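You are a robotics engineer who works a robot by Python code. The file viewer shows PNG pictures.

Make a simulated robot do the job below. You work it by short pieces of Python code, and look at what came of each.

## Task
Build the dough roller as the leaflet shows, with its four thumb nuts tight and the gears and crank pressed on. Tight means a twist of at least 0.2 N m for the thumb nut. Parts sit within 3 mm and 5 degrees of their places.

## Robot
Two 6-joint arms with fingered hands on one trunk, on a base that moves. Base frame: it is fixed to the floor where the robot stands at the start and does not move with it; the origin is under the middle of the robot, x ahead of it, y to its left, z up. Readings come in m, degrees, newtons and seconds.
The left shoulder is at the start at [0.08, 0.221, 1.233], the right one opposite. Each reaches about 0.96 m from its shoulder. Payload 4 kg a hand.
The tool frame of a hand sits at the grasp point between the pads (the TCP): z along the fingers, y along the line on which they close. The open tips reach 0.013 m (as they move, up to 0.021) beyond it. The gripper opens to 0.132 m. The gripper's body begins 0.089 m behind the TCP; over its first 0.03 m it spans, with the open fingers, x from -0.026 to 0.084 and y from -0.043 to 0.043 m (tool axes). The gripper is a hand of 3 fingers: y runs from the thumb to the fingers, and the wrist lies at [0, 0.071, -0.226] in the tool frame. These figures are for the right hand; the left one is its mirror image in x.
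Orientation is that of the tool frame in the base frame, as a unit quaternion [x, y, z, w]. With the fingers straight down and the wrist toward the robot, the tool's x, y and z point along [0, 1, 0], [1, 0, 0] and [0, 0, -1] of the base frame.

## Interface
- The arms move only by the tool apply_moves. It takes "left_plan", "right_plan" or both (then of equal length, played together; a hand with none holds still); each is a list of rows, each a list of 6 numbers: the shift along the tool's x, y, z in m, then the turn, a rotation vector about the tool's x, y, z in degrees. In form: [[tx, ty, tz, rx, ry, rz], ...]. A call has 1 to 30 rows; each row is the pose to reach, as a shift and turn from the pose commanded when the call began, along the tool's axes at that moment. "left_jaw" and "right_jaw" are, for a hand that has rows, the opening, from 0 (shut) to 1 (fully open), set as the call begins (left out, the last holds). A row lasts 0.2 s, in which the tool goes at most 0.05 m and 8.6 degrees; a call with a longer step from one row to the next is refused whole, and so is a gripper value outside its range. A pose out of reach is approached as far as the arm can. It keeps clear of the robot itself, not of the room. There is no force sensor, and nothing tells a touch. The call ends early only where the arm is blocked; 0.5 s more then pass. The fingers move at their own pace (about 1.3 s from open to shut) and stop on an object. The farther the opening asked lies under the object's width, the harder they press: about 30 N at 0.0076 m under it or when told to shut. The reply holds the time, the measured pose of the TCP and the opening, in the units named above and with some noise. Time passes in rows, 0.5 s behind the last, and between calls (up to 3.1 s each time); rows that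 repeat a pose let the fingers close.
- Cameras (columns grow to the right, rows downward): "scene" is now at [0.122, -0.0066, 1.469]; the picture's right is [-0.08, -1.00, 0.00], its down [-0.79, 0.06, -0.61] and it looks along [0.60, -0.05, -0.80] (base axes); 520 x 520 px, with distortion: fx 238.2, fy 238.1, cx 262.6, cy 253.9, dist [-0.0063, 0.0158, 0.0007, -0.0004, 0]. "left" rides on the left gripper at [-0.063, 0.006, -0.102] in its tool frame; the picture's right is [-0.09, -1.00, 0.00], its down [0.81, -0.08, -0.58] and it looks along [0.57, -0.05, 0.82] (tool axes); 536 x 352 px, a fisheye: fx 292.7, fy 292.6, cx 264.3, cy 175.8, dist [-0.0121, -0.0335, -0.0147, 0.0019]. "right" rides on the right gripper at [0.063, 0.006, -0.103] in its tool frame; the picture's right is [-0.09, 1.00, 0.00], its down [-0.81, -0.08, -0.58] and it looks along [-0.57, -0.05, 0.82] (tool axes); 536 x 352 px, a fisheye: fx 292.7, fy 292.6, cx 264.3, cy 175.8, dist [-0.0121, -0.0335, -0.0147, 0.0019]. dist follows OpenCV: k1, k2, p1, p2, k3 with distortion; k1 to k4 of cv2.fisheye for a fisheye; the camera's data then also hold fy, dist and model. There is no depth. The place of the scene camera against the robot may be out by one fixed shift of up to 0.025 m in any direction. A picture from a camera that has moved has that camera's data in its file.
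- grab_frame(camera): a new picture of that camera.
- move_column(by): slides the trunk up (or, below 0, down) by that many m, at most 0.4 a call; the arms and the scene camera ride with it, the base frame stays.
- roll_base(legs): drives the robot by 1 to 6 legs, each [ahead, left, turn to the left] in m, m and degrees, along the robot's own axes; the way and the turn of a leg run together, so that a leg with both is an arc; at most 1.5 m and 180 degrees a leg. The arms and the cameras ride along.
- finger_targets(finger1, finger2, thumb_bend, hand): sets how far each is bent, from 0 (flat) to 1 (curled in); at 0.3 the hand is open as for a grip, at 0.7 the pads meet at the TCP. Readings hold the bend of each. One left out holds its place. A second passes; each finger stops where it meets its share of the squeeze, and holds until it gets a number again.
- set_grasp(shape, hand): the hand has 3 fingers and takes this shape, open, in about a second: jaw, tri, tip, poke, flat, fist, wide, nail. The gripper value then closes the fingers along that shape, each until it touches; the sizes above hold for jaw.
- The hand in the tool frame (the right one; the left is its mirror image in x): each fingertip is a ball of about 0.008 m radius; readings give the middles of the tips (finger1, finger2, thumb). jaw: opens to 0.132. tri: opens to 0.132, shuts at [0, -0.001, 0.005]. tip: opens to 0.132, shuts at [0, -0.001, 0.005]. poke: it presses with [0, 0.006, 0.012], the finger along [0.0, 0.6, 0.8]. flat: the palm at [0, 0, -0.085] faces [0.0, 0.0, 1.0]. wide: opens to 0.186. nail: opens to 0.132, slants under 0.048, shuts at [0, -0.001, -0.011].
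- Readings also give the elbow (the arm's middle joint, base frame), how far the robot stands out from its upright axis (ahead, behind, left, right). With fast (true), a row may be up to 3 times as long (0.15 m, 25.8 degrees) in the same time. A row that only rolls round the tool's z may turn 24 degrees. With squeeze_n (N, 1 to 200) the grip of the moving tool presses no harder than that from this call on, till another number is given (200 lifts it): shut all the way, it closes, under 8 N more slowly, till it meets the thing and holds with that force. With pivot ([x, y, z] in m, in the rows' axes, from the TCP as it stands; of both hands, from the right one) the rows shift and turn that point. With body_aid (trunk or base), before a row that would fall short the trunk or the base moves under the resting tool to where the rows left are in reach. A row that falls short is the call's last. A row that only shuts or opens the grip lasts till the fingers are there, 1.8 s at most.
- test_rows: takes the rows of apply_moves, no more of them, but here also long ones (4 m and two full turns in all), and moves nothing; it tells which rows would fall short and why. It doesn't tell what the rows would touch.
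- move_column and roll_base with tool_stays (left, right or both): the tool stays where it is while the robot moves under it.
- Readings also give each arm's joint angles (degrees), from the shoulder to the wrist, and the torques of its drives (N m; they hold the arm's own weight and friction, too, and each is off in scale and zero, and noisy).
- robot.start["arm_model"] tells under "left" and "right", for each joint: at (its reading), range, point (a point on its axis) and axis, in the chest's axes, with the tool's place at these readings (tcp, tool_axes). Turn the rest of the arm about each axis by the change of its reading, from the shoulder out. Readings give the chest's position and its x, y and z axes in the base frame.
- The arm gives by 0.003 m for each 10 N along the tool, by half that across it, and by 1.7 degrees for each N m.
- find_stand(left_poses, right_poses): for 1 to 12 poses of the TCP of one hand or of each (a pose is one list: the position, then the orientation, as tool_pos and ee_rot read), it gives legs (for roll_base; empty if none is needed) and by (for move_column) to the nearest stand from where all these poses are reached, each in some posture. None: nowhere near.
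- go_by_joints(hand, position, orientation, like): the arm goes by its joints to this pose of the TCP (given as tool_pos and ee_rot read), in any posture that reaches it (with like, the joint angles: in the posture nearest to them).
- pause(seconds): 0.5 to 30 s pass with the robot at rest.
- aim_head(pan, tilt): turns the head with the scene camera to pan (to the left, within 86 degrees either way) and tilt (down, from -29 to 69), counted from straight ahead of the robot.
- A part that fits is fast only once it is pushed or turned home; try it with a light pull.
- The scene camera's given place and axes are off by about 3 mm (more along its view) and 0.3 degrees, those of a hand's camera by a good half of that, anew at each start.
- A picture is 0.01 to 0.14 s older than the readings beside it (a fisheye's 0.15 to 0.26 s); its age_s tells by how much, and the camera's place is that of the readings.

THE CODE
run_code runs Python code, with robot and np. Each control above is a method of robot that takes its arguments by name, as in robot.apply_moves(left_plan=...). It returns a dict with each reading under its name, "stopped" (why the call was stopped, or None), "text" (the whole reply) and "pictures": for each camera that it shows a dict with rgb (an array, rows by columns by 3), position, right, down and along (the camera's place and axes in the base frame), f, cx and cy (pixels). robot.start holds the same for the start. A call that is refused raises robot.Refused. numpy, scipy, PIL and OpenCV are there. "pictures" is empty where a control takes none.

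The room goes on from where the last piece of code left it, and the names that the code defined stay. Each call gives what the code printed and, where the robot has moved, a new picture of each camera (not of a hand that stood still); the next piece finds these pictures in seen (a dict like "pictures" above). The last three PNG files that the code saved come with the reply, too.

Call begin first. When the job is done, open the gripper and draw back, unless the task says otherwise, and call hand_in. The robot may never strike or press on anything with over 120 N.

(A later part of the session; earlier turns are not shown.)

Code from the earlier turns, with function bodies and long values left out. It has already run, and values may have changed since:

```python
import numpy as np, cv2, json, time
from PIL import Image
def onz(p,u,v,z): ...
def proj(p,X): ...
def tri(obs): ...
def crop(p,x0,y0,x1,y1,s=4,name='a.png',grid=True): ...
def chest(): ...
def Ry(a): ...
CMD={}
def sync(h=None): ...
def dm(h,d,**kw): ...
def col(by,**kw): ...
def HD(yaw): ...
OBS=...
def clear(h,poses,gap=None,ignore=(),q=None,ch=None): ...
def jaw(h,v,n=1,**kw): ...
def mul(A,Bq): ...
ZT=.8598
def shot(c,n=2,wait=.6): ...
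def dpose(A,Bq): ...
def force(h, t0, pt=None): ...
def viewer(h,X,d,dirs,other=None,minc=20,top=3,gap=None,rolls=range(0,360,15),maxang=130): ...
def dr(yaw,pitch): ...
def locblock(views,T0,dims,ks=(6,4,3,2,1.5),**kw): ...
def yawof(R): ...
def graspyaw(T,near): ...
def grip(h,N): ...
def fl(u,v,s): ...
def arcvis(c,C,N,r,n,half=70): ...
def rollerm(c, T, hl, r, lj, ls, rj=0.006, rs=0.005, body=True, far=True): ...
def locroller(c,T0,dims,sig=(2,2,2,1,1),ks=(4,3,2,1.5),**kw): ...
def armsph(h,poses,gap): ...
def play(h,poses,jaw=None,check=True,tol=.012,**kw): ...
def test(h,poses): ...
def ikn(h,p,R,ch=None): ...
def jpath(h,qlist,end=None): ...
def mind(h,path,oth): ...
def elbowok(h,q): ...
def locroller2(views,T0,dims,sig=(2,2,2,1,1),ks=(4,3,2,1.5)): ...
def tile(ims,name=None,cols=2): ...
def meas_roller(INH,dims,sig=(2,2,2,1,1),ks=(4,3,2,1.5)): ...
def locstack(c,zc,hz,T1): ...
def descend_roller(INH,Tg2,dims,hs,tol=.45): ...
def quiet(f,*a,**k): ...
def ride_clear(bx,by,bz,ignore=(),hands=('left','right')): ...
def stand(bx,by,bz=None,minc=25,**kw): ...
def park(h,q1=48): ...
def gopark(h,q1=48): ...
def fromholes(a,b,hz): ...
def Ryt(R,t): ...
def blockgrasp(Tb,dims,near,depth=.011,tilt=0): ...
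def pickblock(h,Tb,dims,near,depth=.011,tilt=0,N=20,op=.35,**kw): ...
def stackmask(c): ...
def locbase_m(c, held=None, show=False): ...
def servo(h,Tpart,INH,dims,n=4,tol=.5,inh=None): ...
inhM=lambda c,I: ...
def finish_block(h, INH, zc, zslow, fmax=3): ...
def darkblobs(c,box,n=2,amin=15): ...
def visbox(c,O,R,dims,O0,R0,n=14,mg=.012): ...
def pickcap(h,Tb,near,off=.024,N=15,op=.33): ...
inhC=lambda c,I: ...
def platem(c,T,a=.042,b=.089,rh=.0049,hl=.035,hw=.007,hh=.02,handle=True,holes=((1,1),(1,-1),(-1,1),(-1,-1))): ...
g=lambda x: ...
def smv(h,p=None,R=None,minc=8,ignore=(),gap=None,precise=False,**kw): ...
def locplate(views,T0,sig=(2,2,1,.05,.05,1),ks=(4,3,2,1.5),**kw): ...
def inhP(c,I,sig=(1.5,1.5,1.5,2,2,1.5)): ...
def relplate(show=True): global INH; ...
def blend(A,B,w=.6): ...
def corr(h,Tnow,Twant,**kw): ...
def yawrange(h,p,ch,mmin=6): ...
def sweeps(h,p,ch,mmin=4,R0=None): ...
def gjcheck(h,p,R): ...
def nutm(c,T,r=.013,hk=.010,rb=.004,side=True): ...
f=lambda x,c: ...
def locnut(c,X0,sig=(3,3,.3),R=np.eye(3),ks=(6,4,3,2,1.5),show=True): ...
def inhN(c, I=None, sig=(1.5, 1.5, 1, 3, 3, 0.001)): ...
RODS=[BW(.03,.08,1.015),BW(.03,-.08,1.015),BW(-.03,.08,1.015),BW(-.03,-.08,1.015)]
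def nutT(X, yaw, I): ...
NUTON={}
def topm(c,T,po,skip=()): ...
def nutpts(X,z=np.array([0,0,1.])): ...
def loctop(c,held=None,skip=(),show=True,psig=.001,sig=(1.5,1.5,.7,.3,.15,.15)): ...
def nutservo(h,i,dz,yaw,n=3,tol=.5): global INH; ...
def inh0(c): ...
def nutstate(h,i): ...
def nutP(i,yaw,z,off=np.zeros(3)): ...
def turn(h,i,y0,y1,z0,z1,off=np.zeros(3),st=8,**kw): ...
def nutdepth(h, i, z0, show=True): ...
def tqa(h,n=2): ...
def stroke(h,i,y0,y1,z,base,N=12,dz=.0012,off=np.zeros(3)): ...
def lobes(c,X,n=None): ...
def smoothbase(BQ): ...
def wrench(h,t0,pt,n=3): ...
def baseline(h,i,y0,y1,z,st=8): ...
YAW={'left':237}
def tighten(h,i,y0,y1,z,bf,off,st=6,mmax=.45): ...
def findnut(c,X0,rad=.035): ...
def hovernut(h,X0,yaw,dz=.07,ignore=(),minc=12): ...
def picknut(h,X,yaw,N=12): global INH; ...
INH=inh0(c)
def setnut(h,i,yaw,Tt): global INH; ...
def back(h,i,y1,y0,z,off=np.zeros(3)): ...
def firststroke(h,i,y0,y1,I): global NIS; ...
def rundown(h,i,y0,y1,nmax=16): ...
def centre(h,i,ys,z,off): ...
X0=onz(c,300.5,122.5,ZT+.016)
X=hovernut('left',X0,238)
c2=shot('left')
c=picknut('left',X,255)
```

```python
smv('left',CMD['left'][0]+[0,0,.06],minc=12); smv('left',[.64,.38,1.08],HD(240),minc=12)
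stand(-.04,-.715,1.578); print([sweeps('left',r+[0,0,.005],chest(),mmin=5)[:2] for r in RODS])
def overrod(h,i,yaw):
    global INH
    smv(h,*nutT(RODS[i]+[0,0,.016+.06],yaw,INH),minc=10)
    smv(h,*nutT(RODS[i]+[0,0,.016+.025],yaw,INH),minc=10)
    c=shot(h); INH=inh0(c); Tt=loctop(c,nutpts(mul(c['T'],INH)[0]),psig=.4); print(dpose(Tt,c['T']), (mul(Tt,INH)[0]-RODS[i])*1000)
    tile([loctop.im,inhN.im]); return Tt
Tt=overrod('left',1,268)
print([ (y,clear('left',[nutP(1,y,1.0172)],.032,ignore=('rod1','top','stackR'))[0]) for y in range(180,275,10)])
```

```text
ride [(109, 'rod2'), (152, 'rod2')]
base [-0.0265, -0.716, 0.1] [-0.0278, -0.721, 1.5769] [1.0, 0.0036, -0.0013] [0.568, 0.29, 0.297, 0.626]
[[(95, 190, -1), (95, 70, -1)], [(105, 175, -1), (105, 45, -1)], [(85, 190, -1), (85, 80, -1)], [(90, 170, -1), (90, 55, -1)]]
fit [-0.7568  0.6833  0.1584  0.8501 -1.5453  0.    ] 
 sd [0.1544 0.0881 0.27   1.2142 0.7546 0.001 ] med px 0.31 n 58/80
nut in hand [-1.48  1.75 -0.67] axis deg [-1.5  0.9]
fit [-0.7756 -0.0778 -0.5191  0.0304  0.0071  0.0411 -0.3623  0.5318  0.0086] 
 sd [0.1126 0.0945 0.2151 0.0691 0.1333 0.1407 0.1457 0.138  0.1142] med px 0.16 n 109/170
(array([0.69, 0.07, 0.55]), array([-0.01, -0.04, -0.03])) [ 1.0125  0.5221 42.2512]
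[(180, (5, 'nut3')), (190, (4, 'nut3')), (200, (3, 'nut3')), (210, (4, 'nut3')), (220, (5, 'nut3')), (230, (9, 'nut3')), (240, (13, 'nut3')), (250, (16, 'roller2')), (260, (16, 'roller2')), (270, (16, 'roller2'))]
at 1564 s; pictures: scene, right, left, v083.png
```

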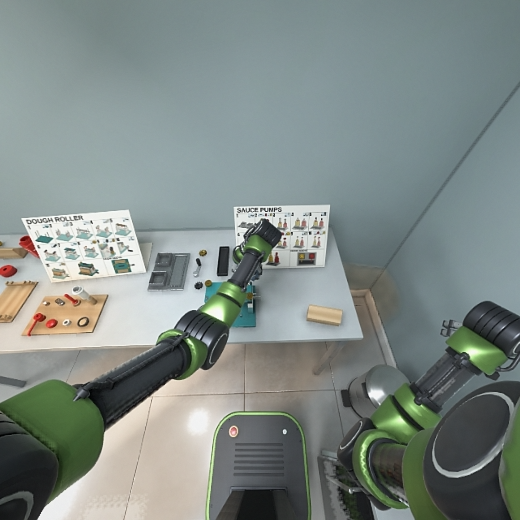

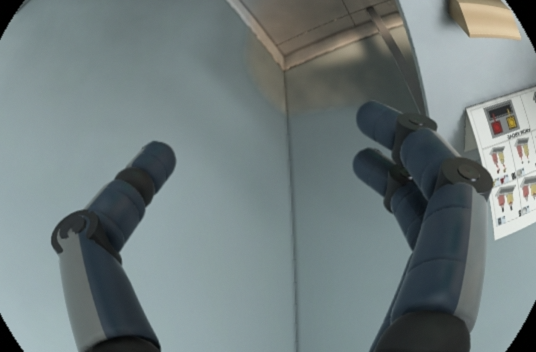

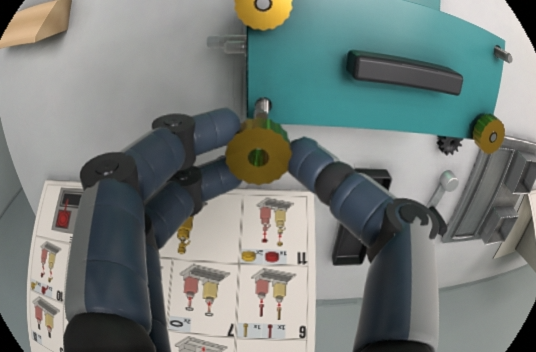

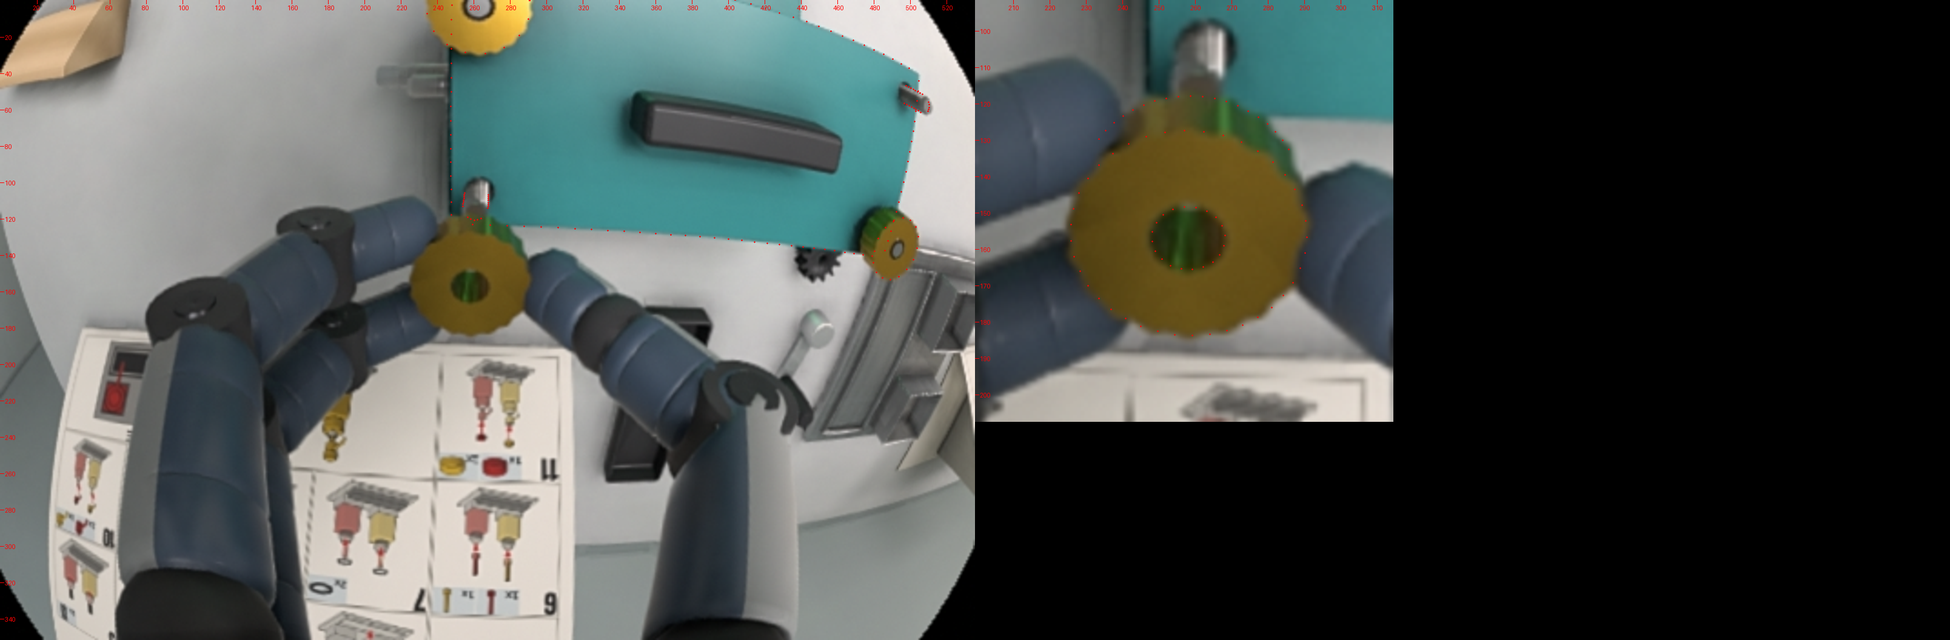

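```python
def back(h,i,y1,y0,z,off=np.zeros(3)):
    jaw(h,.24); n=int(np.ceil(abs(y1-y0)/8))
    play(h,[nutP(i,y1,z+.004,off)]+[nutP(i,y1+(y0-y1)*k/n,z+(.004 if k<n else 0),off) for k in range(1,n+1)]); YAW[h]=y0
def rundown(h,i,y0,y1,nmax=16):
    z=1.0195; off=centre(h,i,[y1+10,(y0+y1)/2,y0],z,np.zeros(3)); 
    bf=baseline(h,i,y0-3,y1,z,8); back(h,i,y1,y0,z,off)
    for k in range(nmax):
        c,X,d=nutdepth(h,i,z,False)
        z=max(1.0174,1.0167+d*1e-3); 
        F=stroke(h,i,y0,y1,z+.0003,bf(y1),N=20,dz=.0007,off=off); print('   depth before',d)
        back(h,i,y1,y0,z,off)
        if F[5]>.13 and d<.8: break
    c,X,d=nutdepth(h,i,z); return bf,off
c,I,Tt=setnut('left',1,272,Tt); im=inhN.im
assert 3<(mul(Tt,I)[0]-RODS[1])[2]*1000<6.5
firststroke('left',1,272,182,I)
bf,off=rundown('left',1,272,182); print(off); tile([im,nutdepth.im])
```

```text
nut in hand [-1.5   1.83 -0.7 ] axis deg [-1.7  1.2]
foot off [0.71 0.21 0.38] tilt [-0.3 -0.3]
nut in hand [-1.51  1.82 -0.71] axis deg [-1.6  1.4]
foot off [-0.43  0.03 -0.44] tilt [-0.1 -0.1]
z 1.0307 err [-0.2  0.7  0.3] F [ 0.   0.3 -0.2] [-0.04  0.01  0.01]
z 1.0292 err [-0.9  1.1 -0.7] F [0.8 0.4 1.3] [-0.1   0.08  0.03]
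z 1.0277 err [-0.2  1.1 -1.3] F [ 0.7 -0.   0.2] [-0.05  0.03  0.01]
z 1.0262 err [ 0.6  0.1 -2.8] F [ 0.1  0.3 -0.1] [-0.06  0.02 -0.  ]
z 1.0242 err [-1.1 -0.1 -1.7] F [ 1.4 -0.2  0.7] [-0.14  0.12  0.04]
z 1.0222 err [ 0.1  0.3 -0.5] F [ 0.2 -1.6  0.6] [ 0.04 -0.03 -0.02]
z 1.0212 err [-0.   0.9 -1.2] F [ 1.7 -0.5  0.8] [-0.15  0.14  0.05]
z 1.0202 err [ 0.3 -0.2 -2.3] F [ 1.6 -2.9 -0.9] [-0.01 -0.    0.01]
z 1.0192 err [ 0.5  0.2 -0.6] F [ 2.  -2.7  0.7] [-0.04  0.    0.04]
z 1.0182 err [0.5 0.1 0.2] F [ 2.6 -1.1  1.2] [-0.17  0.08  0.03]
z 1.0172 err [ 0.5 -0.   1. ] F [ 2.1 -0.6  3.2] [-0.12  0.05  0.05]
contact
fit [-0.4156  0.4095  0.2514  2.0706 -2.1838 -0.    ] 
 sd [0.1573 0.0882 0.2754 1.379  0.829  0.001 ] med px 0.41 n 57/80
nut in hand [-1.1   1.98 -0.75] axis deg [-2.3  2. ]
nut top - rod top (mm) [ 0.48 -0.11  4.03] tilt [-0.8 -0.7] tool-CMD [0.06 0.04 1.  ]
[[ 0.5  0.4 -0. ]
 [-0.2 -0.3  0. ]
 [-0.9 -0.8  0. ]]
resid [0.251 0.073 0.019 0.12  0.033 0.008 0.007]
gap 0.0195 F [ 2.5  2.2 -2.2] M [-0.02  0.02  0.  ] err [ 1.3  0.9 -1.2] [-0.08  0.08  0.27]
   depth before 3.0
gap 0.0196 F [ 2.8  2.8 -1.7] M [-0.21 -0.07 -0.07] err [ 0.6  1.5 -1.3] [0.16 0.16 0.27]
   depth before 2.7
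gap 0.0206 F [ 2.1  3.  -2.3] M [-0.22 -0.05 -0.1 ] err [ 0.7  0.5 -0.8] [0.   0.   0.11]
   depth before 2.5
gap 0.0185 F [2.  3.1 0.8] M [-0.17 -0.07 -0.05] err [ 0.4  1.9 -1. ] [0.08 0.08 0.27]
   depth before 2.2
gap 0.0193 F [ 1.9  0.6 -1.8] M [0.   0.02 0.02] err [ 0.2 -0.9 -2.3] [0.   0.   0.27]
   depth before 1.8
gap 0.0198 F [ 0.2  2.2 -3.7] M [-0.02  0.02 -0.  ] err [ 1.6  1.1 -2.1] [0.16 0.33 0.43]
   depth before 1.7
gap 0.0184 F [ 0.2  2.8 -1.3] M [-0.14 -0.11 -0.06] err [-0.4  0.3 -1.3] [0.16 0.   0.27]
   depth before 1.2
gap 0.0189 F [ 1.3  2.8 -1.5] M [-0.02  0.03 -0.02] err [ 0.3  2.4 -1.5] [0.08 0.08 0.11]
   depth before 0.8
gap 0.0214 F [-0.5 -1.1 -6.2] M [ 0.01 -0.01  0.03] err [ 1.2  1.1 -1.4] [0.24 0.09 0.43]
   depth before 0.8
gap 0.0205 F [ 2.1  3.  -2.2] M [-0.24 -0.07 -0.09] err [ 0.9  1.7 -2.4] [ 0.   -0.16  0.11]
   depth before 0.3
gap 0.0206 F [-0.3  3.  -3.7] M [-0.02  0.03 -0.03] err [ 1.3  1.  -2.4] [-0.    0.16  0.11]
   depth before 0.2
gap 0.0211 F [-0.6 -3.7 -1.5] M [-0.09  0.02  0.13] err [ 0.6 -1.1 -1.2] [ 0.   -0.16  0.27]
   depth before -0.2
gap 0.0173 F [  1.9 -11.4  -3. ] M [-0.02 -0.14  0.23] err [ 0.7 -5.2 -2.8] [-0.24 -0.09  0.27]
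   depth before -0.4
nut top [-0.35 -0.41  2.09] depth -0.5 in tool [-0.6  2.2 -0.5]
[-0.0002 -0.0003  0.    ]
at 1730 s; pictures: scene, left, v084.png
```

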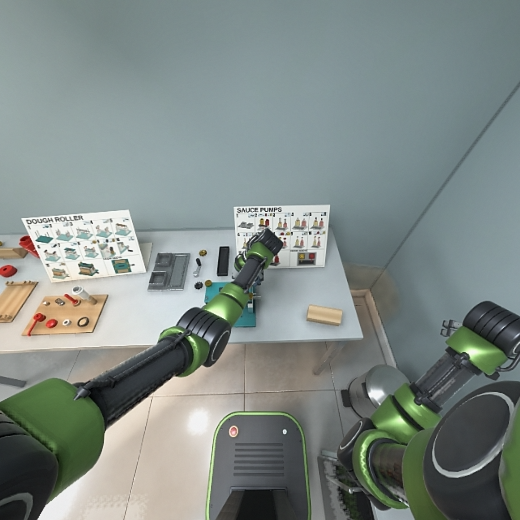

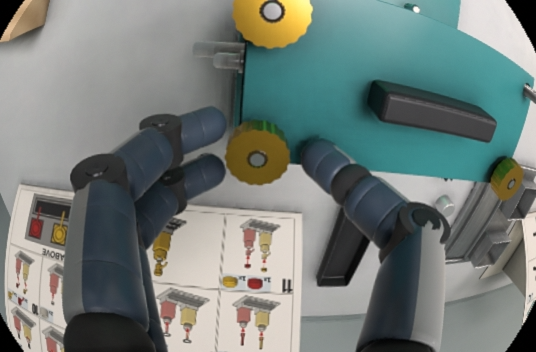

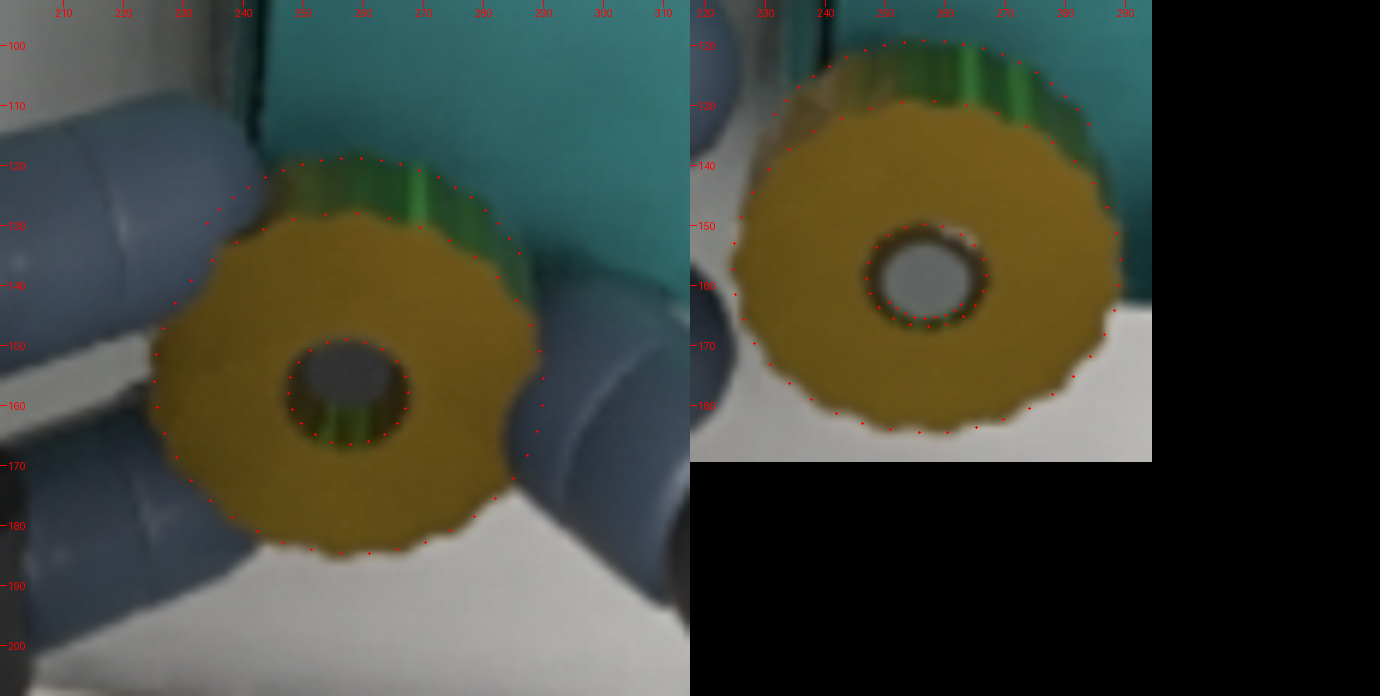

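```python
z=1.0172
tot,Ms=tighten('left',1,270,216,z,bf,off,mmax=.38)
if np.mean(Ms[-2:])<.38: tot,Ms=tighten('left',1,268,214,z,bf,off,mmax=.38)
```

```text
before 12.63 in tool [-0.8  2.1 -0.3]
264 [ 1.2 -0.5 -3.4] Mz -0.10 nut +-0.1 = -0.1 in tool [-2.1  2.2 -1.6] yaw lag 0.29
258 [ 3.7 -0.3 -3.2] Mz 0.20 nut +0.0 = -0.0 in tool [-2.4  2.  -1. ] yaw lag 0.43
252 [ 4.3 -1.  -4.3] Mz 0.32 nut +0.7 = 0.7 in tool [-2.4  2.  -0.9] yaw lag 0.93
246 [ 3.6 -0.5 -3.4] Mz 0.33 nut +2.7 = 3.4 in tool [-1.6  2.  -0.5] yaw lag 0.81
240 [ 2.6 -0.8 -3.6] Mz 0.33 nut +5.6 = 9.0 in tool [-1.7  2.  -0.7] yaw lag 0.71
234 [ 1.9 -0.8 -3.5] Mz 0.36 nut +5.2 = 14.2 in tool [-1.6  2.  -0.6] yaw lag 0.74
228 [ 2.  -0.1 -1.3] Mz 0.36 nut +3.4 = 17.6 in tool [-1.1  1.7 -0.6] yaw lag 1.23
222 [ 0.9  1.2 -2.4] Mz 0.39 nut +1.7 = 19.2 in tool [ 0.1  1.7 -0.5] yaw lag 0.99
216 [ 0.   0.7 -3.6] Mz 0.41 nut +5.3 = 24.6 in tool [-0.1  1.8 -0.6] yaw lag 0.97
at 1747 s; pictures: scene, left
```

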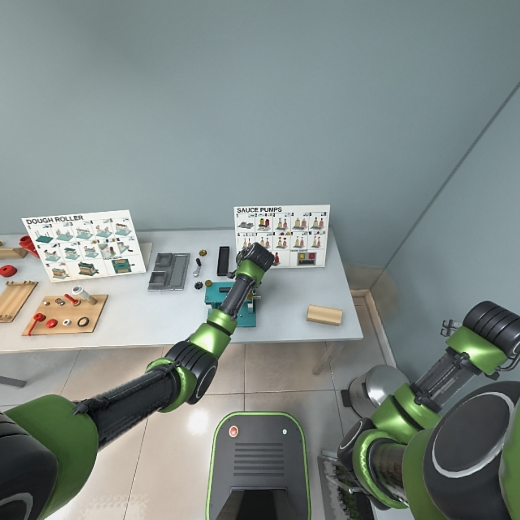

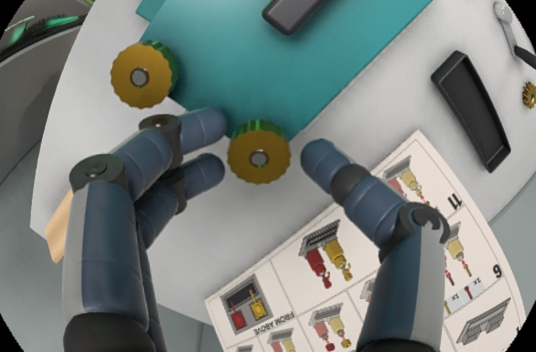

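```python
NUTON[1]=1.0165; OBS['nut1']=(tuple(RODS[1][:2]),0,(.0135,.0135),1.0165)
dm('left',[0,0,.05],step=.02); smv('left',[.47,-.51,1.18],HD(235),minc=15); jaw('left',.8)
stand(.21,.38,1.47)
smv('left',[.76,.55,1.05],Ry(-15)@HD(255),minc=20); r1=shot('left')
smv('left',[.84,.68,.99],Ry(-5)@HD(200),minc=20); r2=shot('left')
tile([Image.fromarray(c['rgb']).resize((965,634),Image.LANCZOS) for c in (r1,r2)])
```

```text
ride [(98, 'botY'), (118, 'pumpR')]
base [0.1917, 0.3713, 2.5] [0.1927, 0.37, 1.576] [0.9992, 0.0401, -0.0014] [0.555, 0.29, 0.302, 0.625]
at 1764 s; pictures: scene, right, left, v085.png
```

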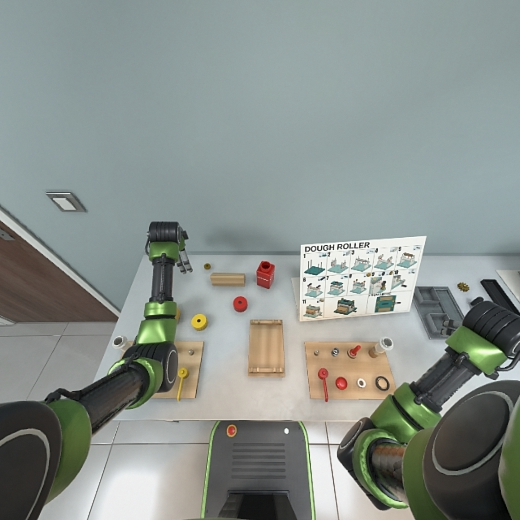

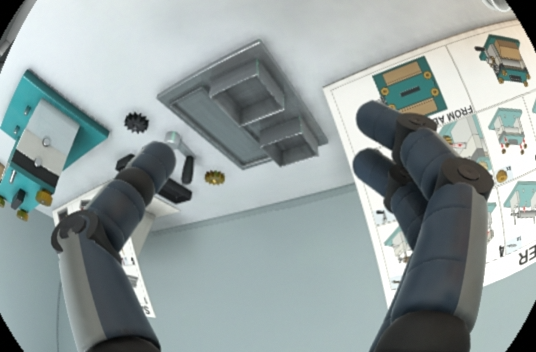

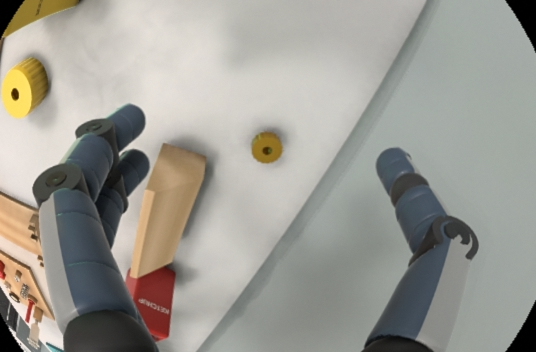

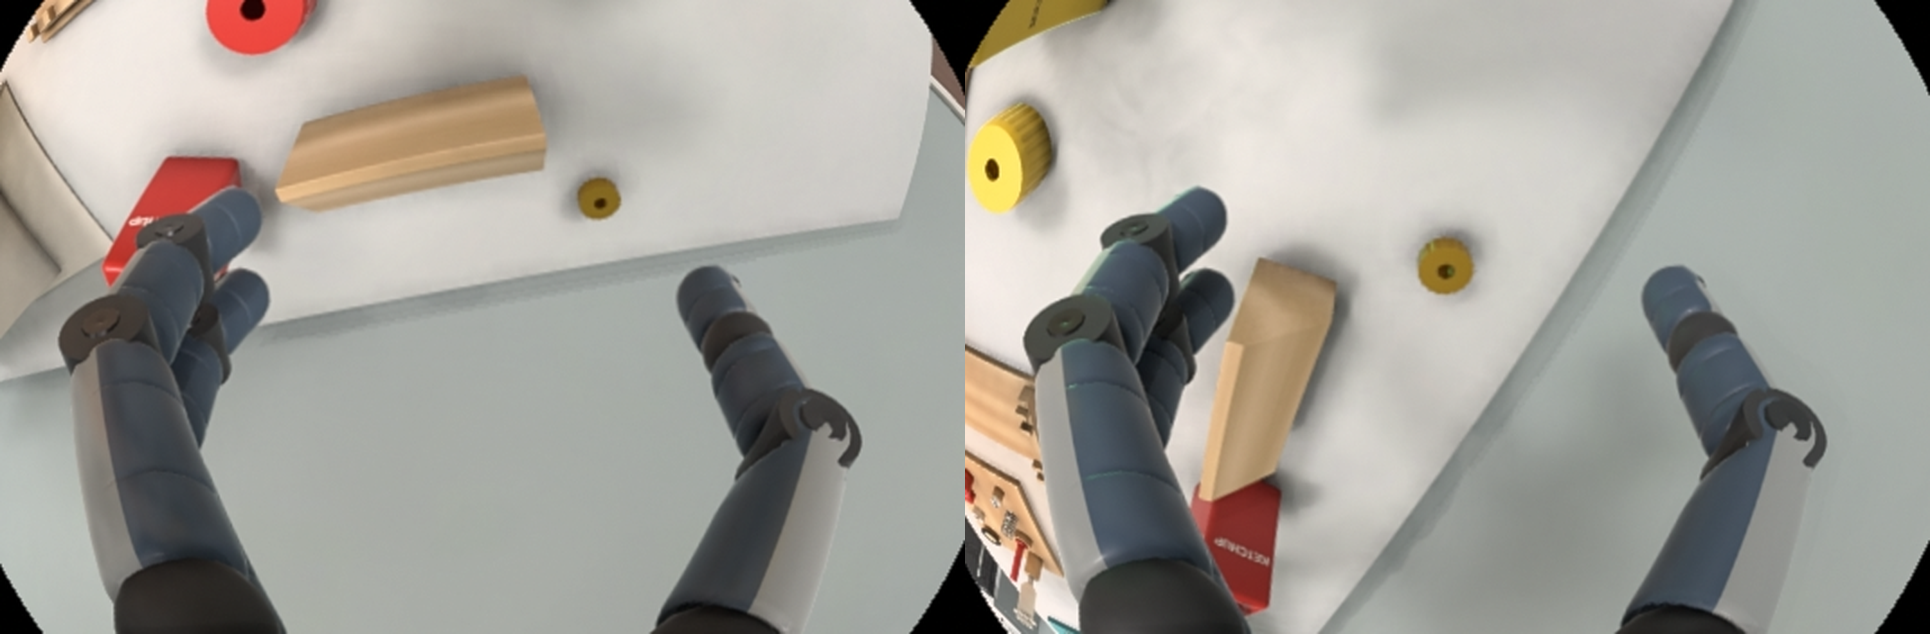

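```python
cands=viewer('left',[.815,.585,.885],.16,[(0.1,-.8,-.55),(0,-.85,-.5),(0.2,-.8,-.5),(0,-.7,-.7)],minc=18,top=5,maxang=70)
tile([crop(r1,145,30,315,125,5.5,None),crop(r2,120,130,220,290,5.5,None)])
```

```text
at 1764 s; pictures: v086.png
```

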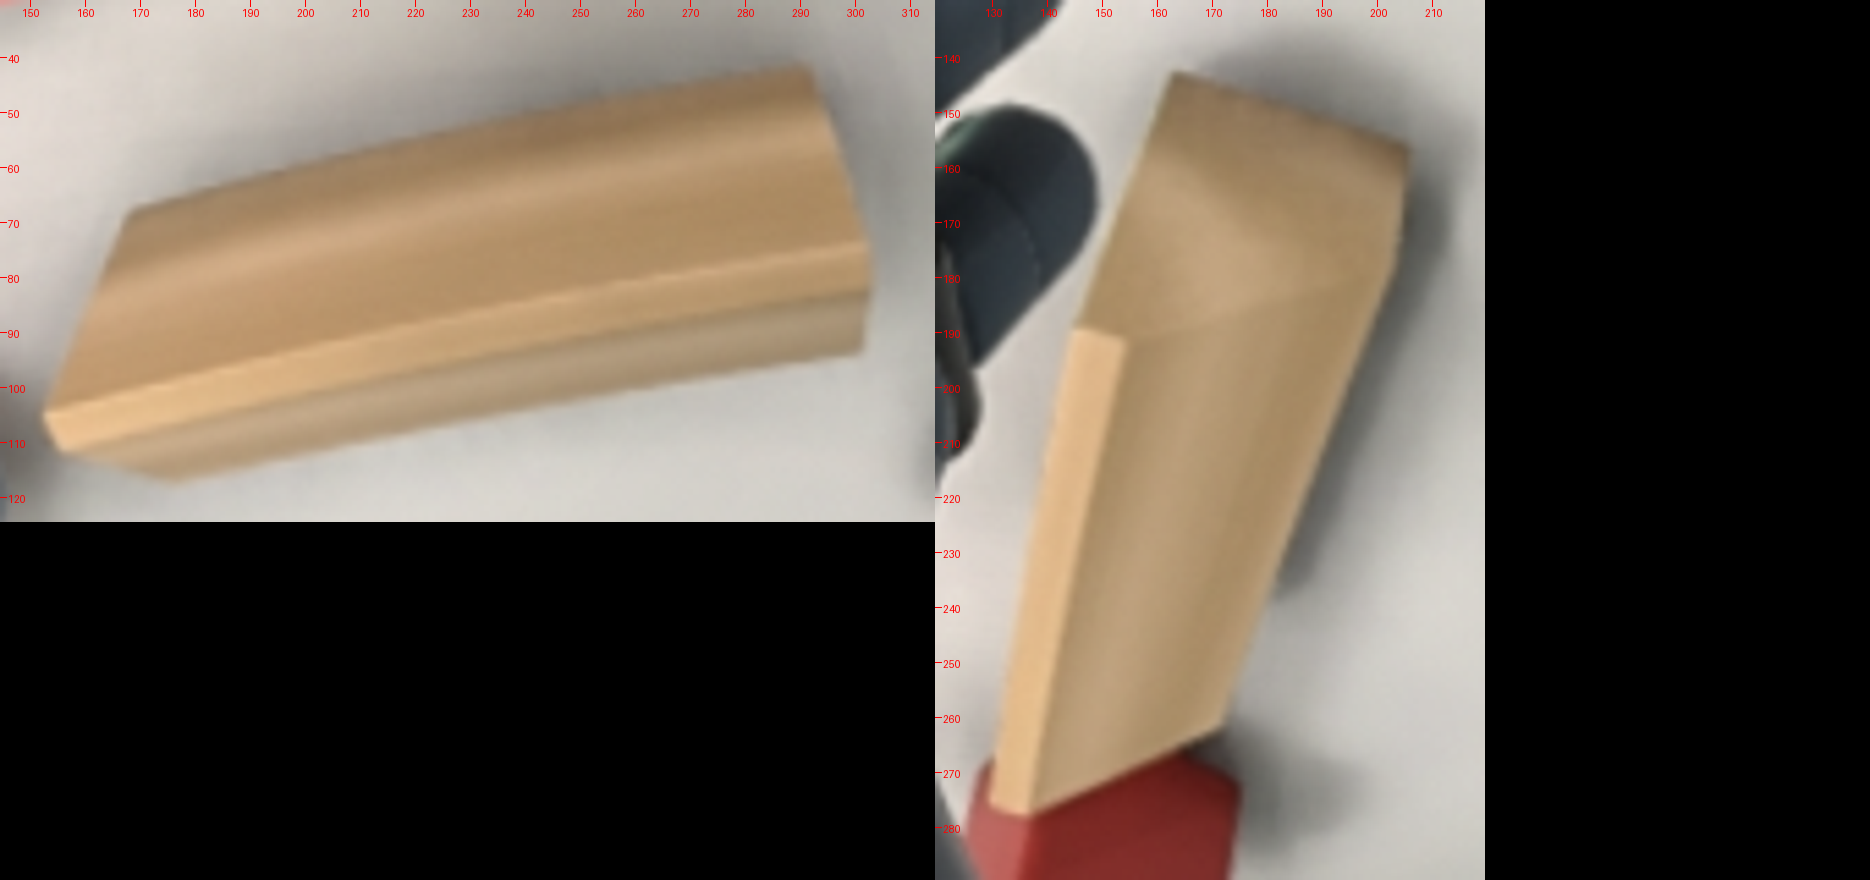

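```python
P={'L near bottom':[(r1,291,41),(r2,163,142.3)],'L near top':[(r1,302,73.5),(r2,144.7,189)],'L top back':[(r1,303.3,82),(r2,154,191.5)],'L low top':[(r1,301,93.5),(r2,203,178)],
   'R near top':[(r1,152,104.5),(r2,129.5,275.5)],'R top back':[(r1,155.8,111.5),(r2,136.7,278)],'R low top':[(r1,176,117),(r2,171.5,261.5)]}
for k,v in P.items(): X,e=tri(v); print(k,X.round(4),round((X[2]-ZT)*1000,1),e)
print(onz(r2,206,156,ZT),onz(r1,167.7,68,ZT))
```

```text
L near bottom [0.7945 0.5858 0.8588] -1.0 [array([-0.1,  0.1]), array([-0.1, -0.1])]
L near top [0.7942 0.5862 0.9269] 67.1 [array([-0.1,  0.2]), array([-0.1, -0.2])]
L top back [0.802  0.5867 0.9273] 67.5 [array([ 0.1, -0.3]), array([0.2, 0.3])]
L low top [0.8379 0.5867 0.8928] 33.0 [array([-0. ,  0.1]), array([-0. , -0.1])]
R near top [0.7961 0.4542 0.9261] 66.3 [array([ 0. , -0.1]), array([0. , 0.1])]
R top back [0.8043 0.4546 0.9266] 66.8 [array([-0. ,  0.1]), array([-0.1, -0.1])]
R low top [0.8397 0.4548 0.8923] 32.5 [array([-0. ,  0.2]), array([-0.1, -0.1])]
[0.8375 0.587  0.8598] [0.7961 0.4547 0.8598]
at 1764 s; pictures: none, as the robot has not moved
```

```python
OBS['ramp1']=((.817,.5205),.8,(.022,.066),.927)
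cr=shot('right'); 
X0=onz(r2,267,150,ZT+.016); print(X0)
for y in (200,215,260,270,280): print(y,clear('left',[(X0,HD(y))],.045,ignore=('table',)),ikn('left',X0,HD(y))[1])
tile([crop(cr,365,45,455,125,10,None)],cols=1)
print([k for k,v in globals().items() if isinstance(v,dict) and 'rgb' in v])
```

```text
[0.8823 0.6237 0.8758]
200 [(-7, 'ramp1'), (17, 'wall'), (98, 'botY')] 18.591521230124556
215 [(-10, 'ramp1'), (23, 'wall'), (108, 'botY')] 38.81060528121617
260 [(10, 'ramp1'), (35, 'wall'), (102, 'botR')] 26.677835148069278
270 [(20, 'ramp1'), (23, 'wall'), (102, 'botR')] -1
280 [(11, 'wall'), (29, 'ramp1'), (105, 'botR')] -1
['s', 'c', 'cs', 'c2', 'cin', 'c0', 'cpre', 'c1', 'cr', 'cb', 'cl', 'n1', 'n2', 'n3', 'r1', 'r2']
at 1764 s; pictures: scene, v087.png
```

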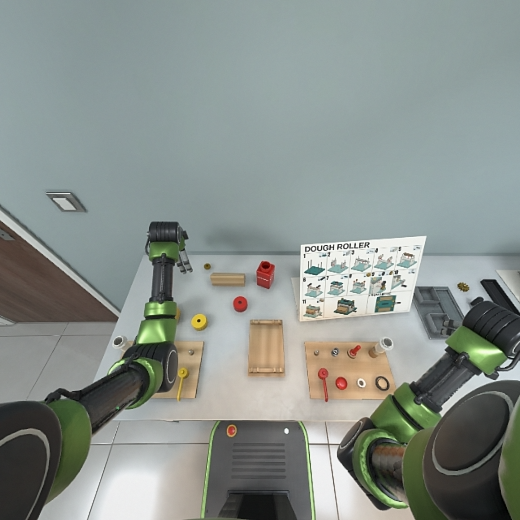

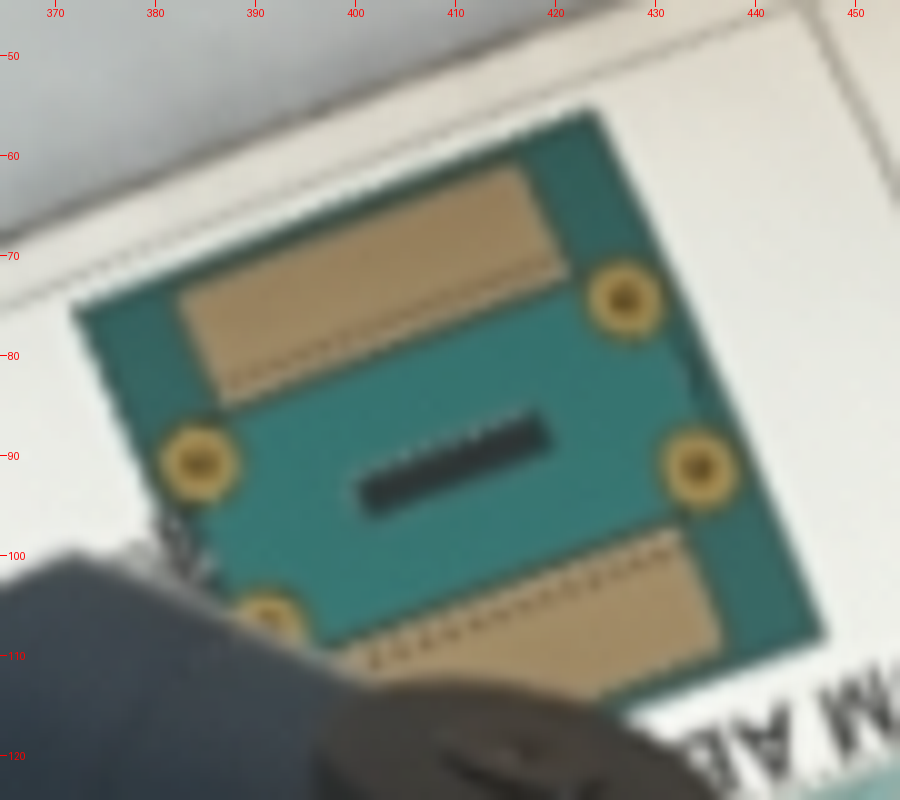

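```python
smv('left',[.85,.64,1.02],HD(250),minc=15)
stand(chest()[0][0]+.03,chest()[0][1],1.45)
print(chest()[0],[ikn('left',X0,HD(y))[1] for y in (260,265,270)])
X=hovernut('left',X0,266,dz=.075,minc=10); print(clear('left',[(X,HD(266))],ignore=('table',))); tile([locnut.im])
```

```text
ride [(46, 'wall'), (99, 'pumpR')]
base [0.2208, 0.3749, 0.2] [0.2223, 0.3718, 1.4711] [1.0, 0.0014, -0.0011] [0.706, 0.29, 0.314, 0.623]
[0.2223 0.3718 1.4511] [np.float64(30.806864078432966), np.float64(28.298605328862237), np.float64(25.891890338089325)]
fit [-0.6354 -0.0719  0.0461] 
 sd [0.1221 0.0824 0.2835] med px 0.16 n 76/80
[0.8828 0.6219 0.8758]
[(16, 'ramp1'), (27, 'wall'), (101, 'botR')]
at 1774 s; pictures: scene, right, left, v088.png
```

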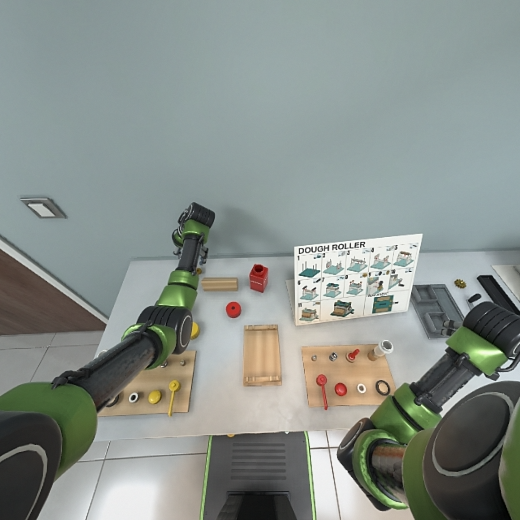

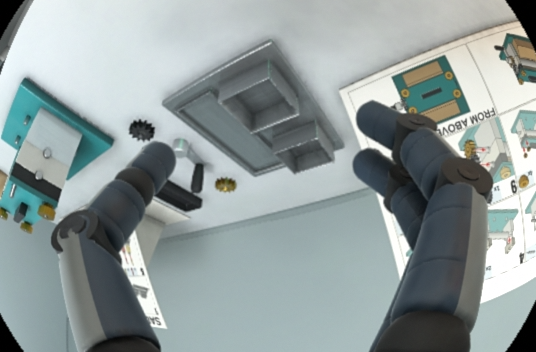

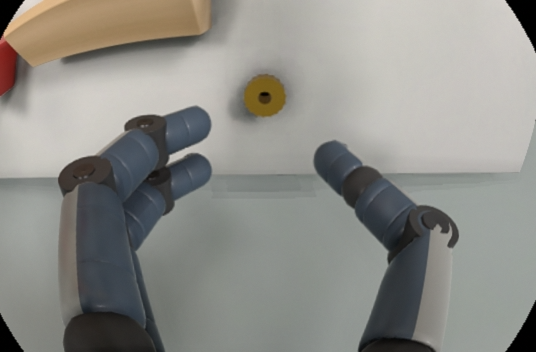

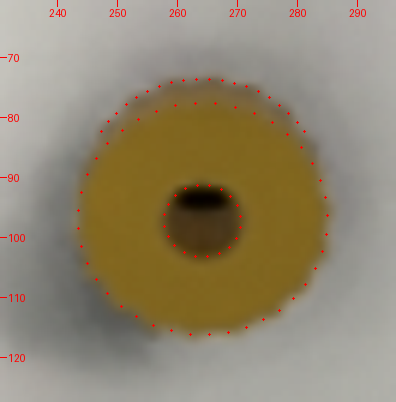

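```python
c=picknut('left',X,266); im=inhN.im
smv('left',CMD['left'][0]+[0,0,.07],minc=12); smv('left',[.80,.60,1.0],HD(245),minc=12)
col(.125); sync()
stand(-.02,chest()[0][1],1.578)
stand(-.12,-.715,1.578); print([sweeps('left',r+[0,0,.005],chest(),mmin=5)[:2] for r in RODS])
Tt=overrod('left',2,280)
print([ (y,clear('left',[nutP(2,y,1.0172)],.032,ignore=('rod2','top','stackL'))[0]) for y in range(190,295,10)])
```

```text
[(3, 'table'), (17, 'ramp1'), (27, 'wall')]
z 0.8780 err [ 1.9  0.2 -0.2] F [-0.1 -0.  -0.3] [ 0.01 -0.02 -0.01]
z 0.8760 err [-0.7 -0.1  0.7] F [0.2 0.6 0.3] [-0.14  0.05  0.02]
nut in tool [-0.3  2.1  0.3]
gap 0.0208 [[-0.0122, 0.0172, 0.0052], [0.0119, 0.0166, 0.005], [0.0004, -0.0168, 0.0032]]
fit [ 0.2769  0.3965  0.0514  1.2821  0.011  -0.    ] 
 sd [0.1576 0.0798 0.2638 1.2273 0.7328 0.001 ] med px 0.26 n 57/80
nut in hand [-0.45  1.99 -0.55] axis deg [0.1 1.3]
ride [(130, 'wall'), (197, 'pumpR')]
base [-0.0229, 0.3723, 0.1] [-0.0214, 0.3713, 1.5759] [1.0, 0.0031, 0.0] [0.614, 0.29, 0.3, 0.623]
ride [(109, 'rod2'), (242, 'rod2')]
base [-0.1348, -0.7169, -1.5] [-0.1336, -0.7188, 1.577] [0.9996, -0.0282, -0.0023] [0.617, 0.29, 0.301, 0.623]
[[(90, 190, -1), (90, 75, -1)], [(70, 85, -1), (65, 175, -1)], [(105, 190, -1), (105, 60, -1)], [(115, 175, -1), (115, 35, -1)]]
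fit [ 0.1838  0.8897  0.0446 -0.2102  0.1382 -0.    ] 
 sd [0.1558 0.0998 0.2707 1.1713 0.7379 0.001 ] med px 0.32 n 57/80
nut in hand [-0.36  1.56 -0.56] axis deg [ 0.2 -0.2]
fit [ 0.4134  0.0709 -0.9535  0.1195  0.0255 -0.011  -0.1129  0.2828  0.0408] 
 sd [0.1955 0.0973 0.1998 0.1135 0.115  0.1319 0.1786 0.1812 0.1176] med px 0.17 n 102/165
(array([-0.23,  0.02,  0.92]), array([-0.03,  0.01, -0.12])) [ 0.6365  1.0384 41.573 ]
[(190, (3, 'nut0')), (200, (4, 'nut0')), (210, (7, 'nut0')), (220, (12, 'nut0')), (230, (17, 'roller2')), (240, (18, 'roller2')), (250, (18, 'handle')), (260, (12, 'handle')), (270, (7, 'handle')), (280, (4, 'handle')), (290, (5, 'handle'))]
at 1799 s; pictures: scene, right, left, v089.png
```

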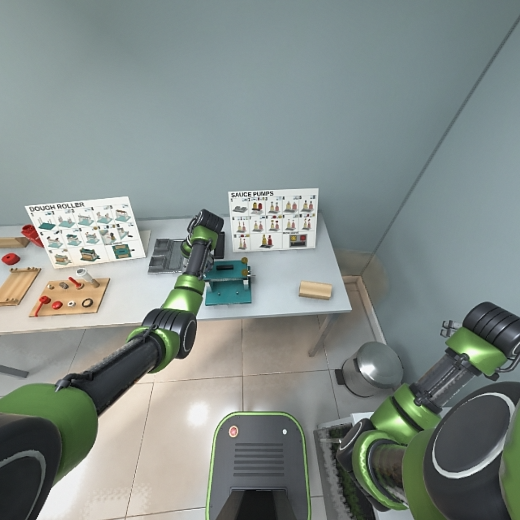

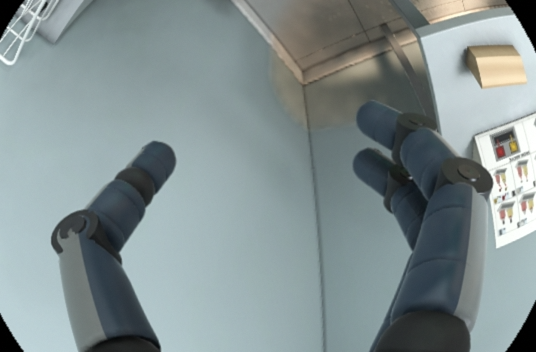

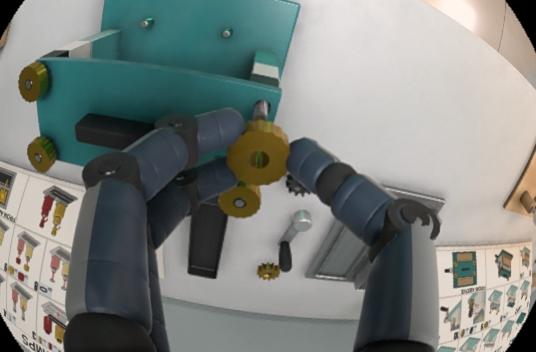

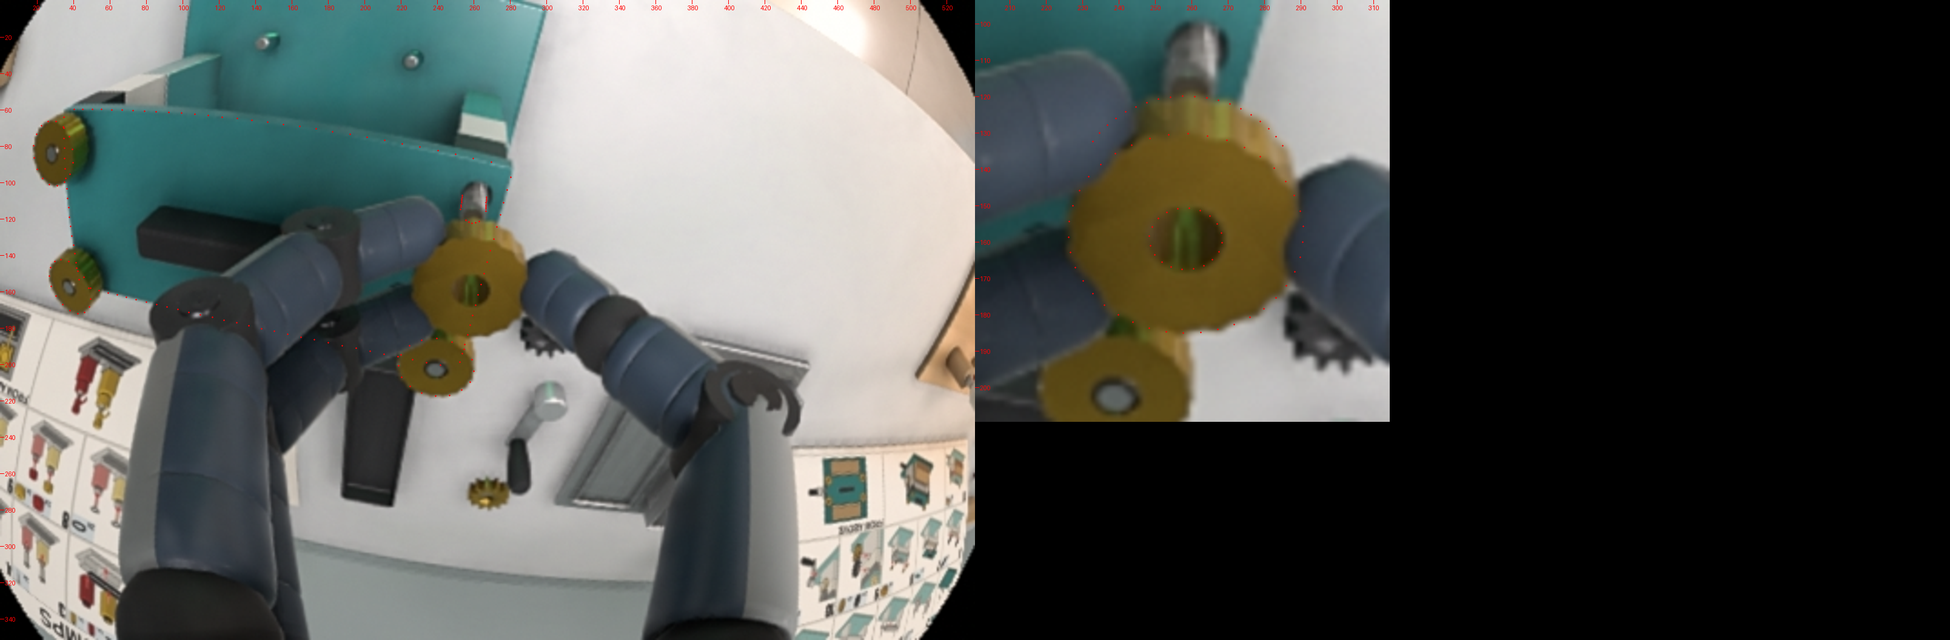

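```python
c,I,Tt=setnut('left',2,282,Tt); im=inhN.im
assert 3<(mul(Tt,I)[0]-RODS[2])[2]*1000<6.5
firststroke('left',2,282,195,I)
bf,off=rundown('left',2,282,195); print(off); tile([im,nutdepth.im])
z=1.0172
for k in range(3):
    tot,Ms=tighten('left',2,276-2*k,216-2*k,z,bf,off,mmax=.38)
    if np.mean(Ms[-2:])>=.36: break
```

```text
nut in hand [-0.38  1.51 -0.55] axis deg [0. 0.]
foot off [-1.5   0.04  0.13] tilt [-0.2 -0.1]
nut in hand [-0.43  1.53 -0.57] axis deg [0.1 0.3]
foot off [ 0.17  0.65 -0.44] tilt [-0.  -0.3]
z 1.0309 err [ 1.3  0.2 -0.4] F [-0.3 -0.2  0.1] [-0.03  0.   -0.  ]
z 1.0294 err [-0.6  0.9  0.2] F [-0.4  0.6  0.2] [-0.22  0.05  0.03]
z 1.0279 err [-0.2 -1.2 -0.5] F [-0.7 -0.5  0.3] [-0.03  0.   -0.  ]
z 1.0264 err [-0.7  0.3 -0.5] F [-1.2 -0.4  0.6] [-0.07  0.01 -0.01]
z 1.0244 err [ 1.1 -1.1 -0.3] F [-2.5 -0.6  2.1] [-0.04  0.03 -0.04]
z 1.0224 err [ 0.9  0.  -0.9] F [-2.3 -0.8  2.1] [-0.12  0.07 -0.  ]
z 1.0214 err [ 0.6 -1.  -2. ] F [-2.7 -0.6 -0.2] [-0.01 -0.03  0.03]
z 1.0204 err [ 0.7 -0.9 -1.2] F [-3.4 -0.5  1.3] [-0.1   0.01 -0.02]
z 1.0194 err [ 0.8 -0.9 -0.3] F [-3.4 -0.6  2. ] [-0.1   0.01 -0.01]
z 1.0184 err [-0.6  0.9  1.4] F [-3.7 -0.4  3.9] [-0.11  0.02 -0.03]
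contact
fit [-0.3724  0.741   0.0996  0.7776 -0.0982  0.    ] 
 sd [0.1501 0.0907 0.2644 1.0873 0.7176 0.001 ] med px 0.26 n 60/80
nut in hand [-0.91  1.6  -0.61] axis deg [-0.3  0.7]
nut top - rod top (mm) [-0.5  -0.11  5.8 ] tilt [-0.2 -0.4] tool-CMD [-0.04  0.06  1.76]
[[-1.7  0.7 -0. ]
 [-1.8  0.4 -0. ]
 [-2.1  0.  -0. ]]
resid [0.219 0.11  0.023 0.079 0.047 0.019 0.015]
gap 0.0186 F [ 1.8  3.4 -4.2] M [-0.28  0.03 -0.2 ] err [ 0.8  1.3 -3. ] [-0.12 -0.34  0.37]
   depth before 3.3
gap 0.0205 F [ 2.  -0.3  1.7] M [-0.04  0.01  0.03] err [ 0.8 -0.  -0.6] [-0.03 -0.41 -0.05]
   depth before 2.9
gap 0.0201 F [ 2.2  0.9 -1.1] M [-0.04  0.01  0.02] err [ 2.5  0.2 -0.1] [-0.05 -0.25 -0.05]
   depth before 2.7
gap 0.0195 F [ 3.   0.6 -2.2] M [-0.05  0.01  0.02] err [ 2.7  1.  -1.9] [ 0.04 -0.32  0.11]
   depth before 2.4
gap 0.0205 F [ 4.7 -3.6 -2.3] M [-0.    0.    0.07] err [ 2.2 -1.6 -1. ] [-0.21 -0.27  0.11]
   depth before 2.0
gap 0.0209 F [ 2.2 -2.3 -1.5] M [-0.02  0.    0.04] err [ 2.6 -0.  -0.9] [ 0.02 -0.16  0.21]
   depth before 1.7
gap 0.0192 F [ 0.2 -1.4 -0.6] M [-0.03 -0.01  0.04] err [ 2.   1.1 -0.9] [ 0.04 -0.32  0.27]
   depth before 1.2
gap 0.0191 F [ 1.8 -1.8 -3.2] M [-0.03  0.    0.03] err [ 2.6 -0.8 -1.7] [-0.19 -0.43  0.02]
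   depth before 0.8
gap 0.0189 F [ 0.1 -1.5 -3.8] M [-0.04 -0.17 -0.01] err [ 2.7  0.2 -0.3] [-0.16 -0.02  0.11]
   depth before 0.7
gap 0.0199 F [ 2.1 -1.7 -3.4] M [-0.02 -0.    0.04] err [ 2.7 -0.5 -1.2] [ 0.02 -0.16  0.27]
   depth before 0.5
gap 0.0199 F [ 1.8 -1.2 -1.5] M [-0.03 -0.07  0.03] err [ 1.9  0.3 -1.5] [-0.1  -0.5   0.11]
   depth before 0.2
gap 0.0200 F [ 2.  -4.9 -4.4] M [-0.01 -0.02  0.1 ] err [ 3.9 -0.8 -1.9] [ 0.11 -0.23  0.27]
   depth before -0.1
gap 0.0196 F [-0.1 -0.6 -0.5] M [-0.09 -0.02  0.26] err [ 2.1  0.2 -1.9] [-0.23 -0.11  0.69]
   depth before -0.1
nut top [-0.63 -0.48  2.36] depth -0.2 in tool [-0.9  2.8 -0.4]
[-0.0019  0.0004  0.    ]
before 17.55 in tool [-0.6  1.9 -0.8]
270 [ 2.7  1.2 -3.2] Mz 0.19 nut +-0.2 = -0.2 in tool [-0.5  2.6 -1.7] yaw lag 0.54
264 [ 3.3  1.7 -3.2] Mz 0.31 nut +1.0 = 0.8 in tool [-0.8  2.5 -2. ] yaw lag 0.58
258 [ 2.5  1.5 -3.1] Mz 0.33 nut +2.9 = 3.7 in tool [-0.1  2.4 -1.8] yaw lag 0.49
252 [ 0.5  1.4 -4.9] Mz 0.34 nut +3.3 = 7.0 in tool [ 0.   2.5 -1.5] yaw lag 0.84
246 [-0.2  1.6 -4. ] Mz 0.37 nut +5.3 = 12.4 in tool [ 0.1  2.4 -1.4] yaw lag 0.74
240 [ 0.3  1.4 -3.7] Mz 0.40 nut +4.8 = 17.2 in tool [-0.3  2.5 -1.8] yaw lag 0.49
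at 1972 s; pictures: scene, left, v090.png
```

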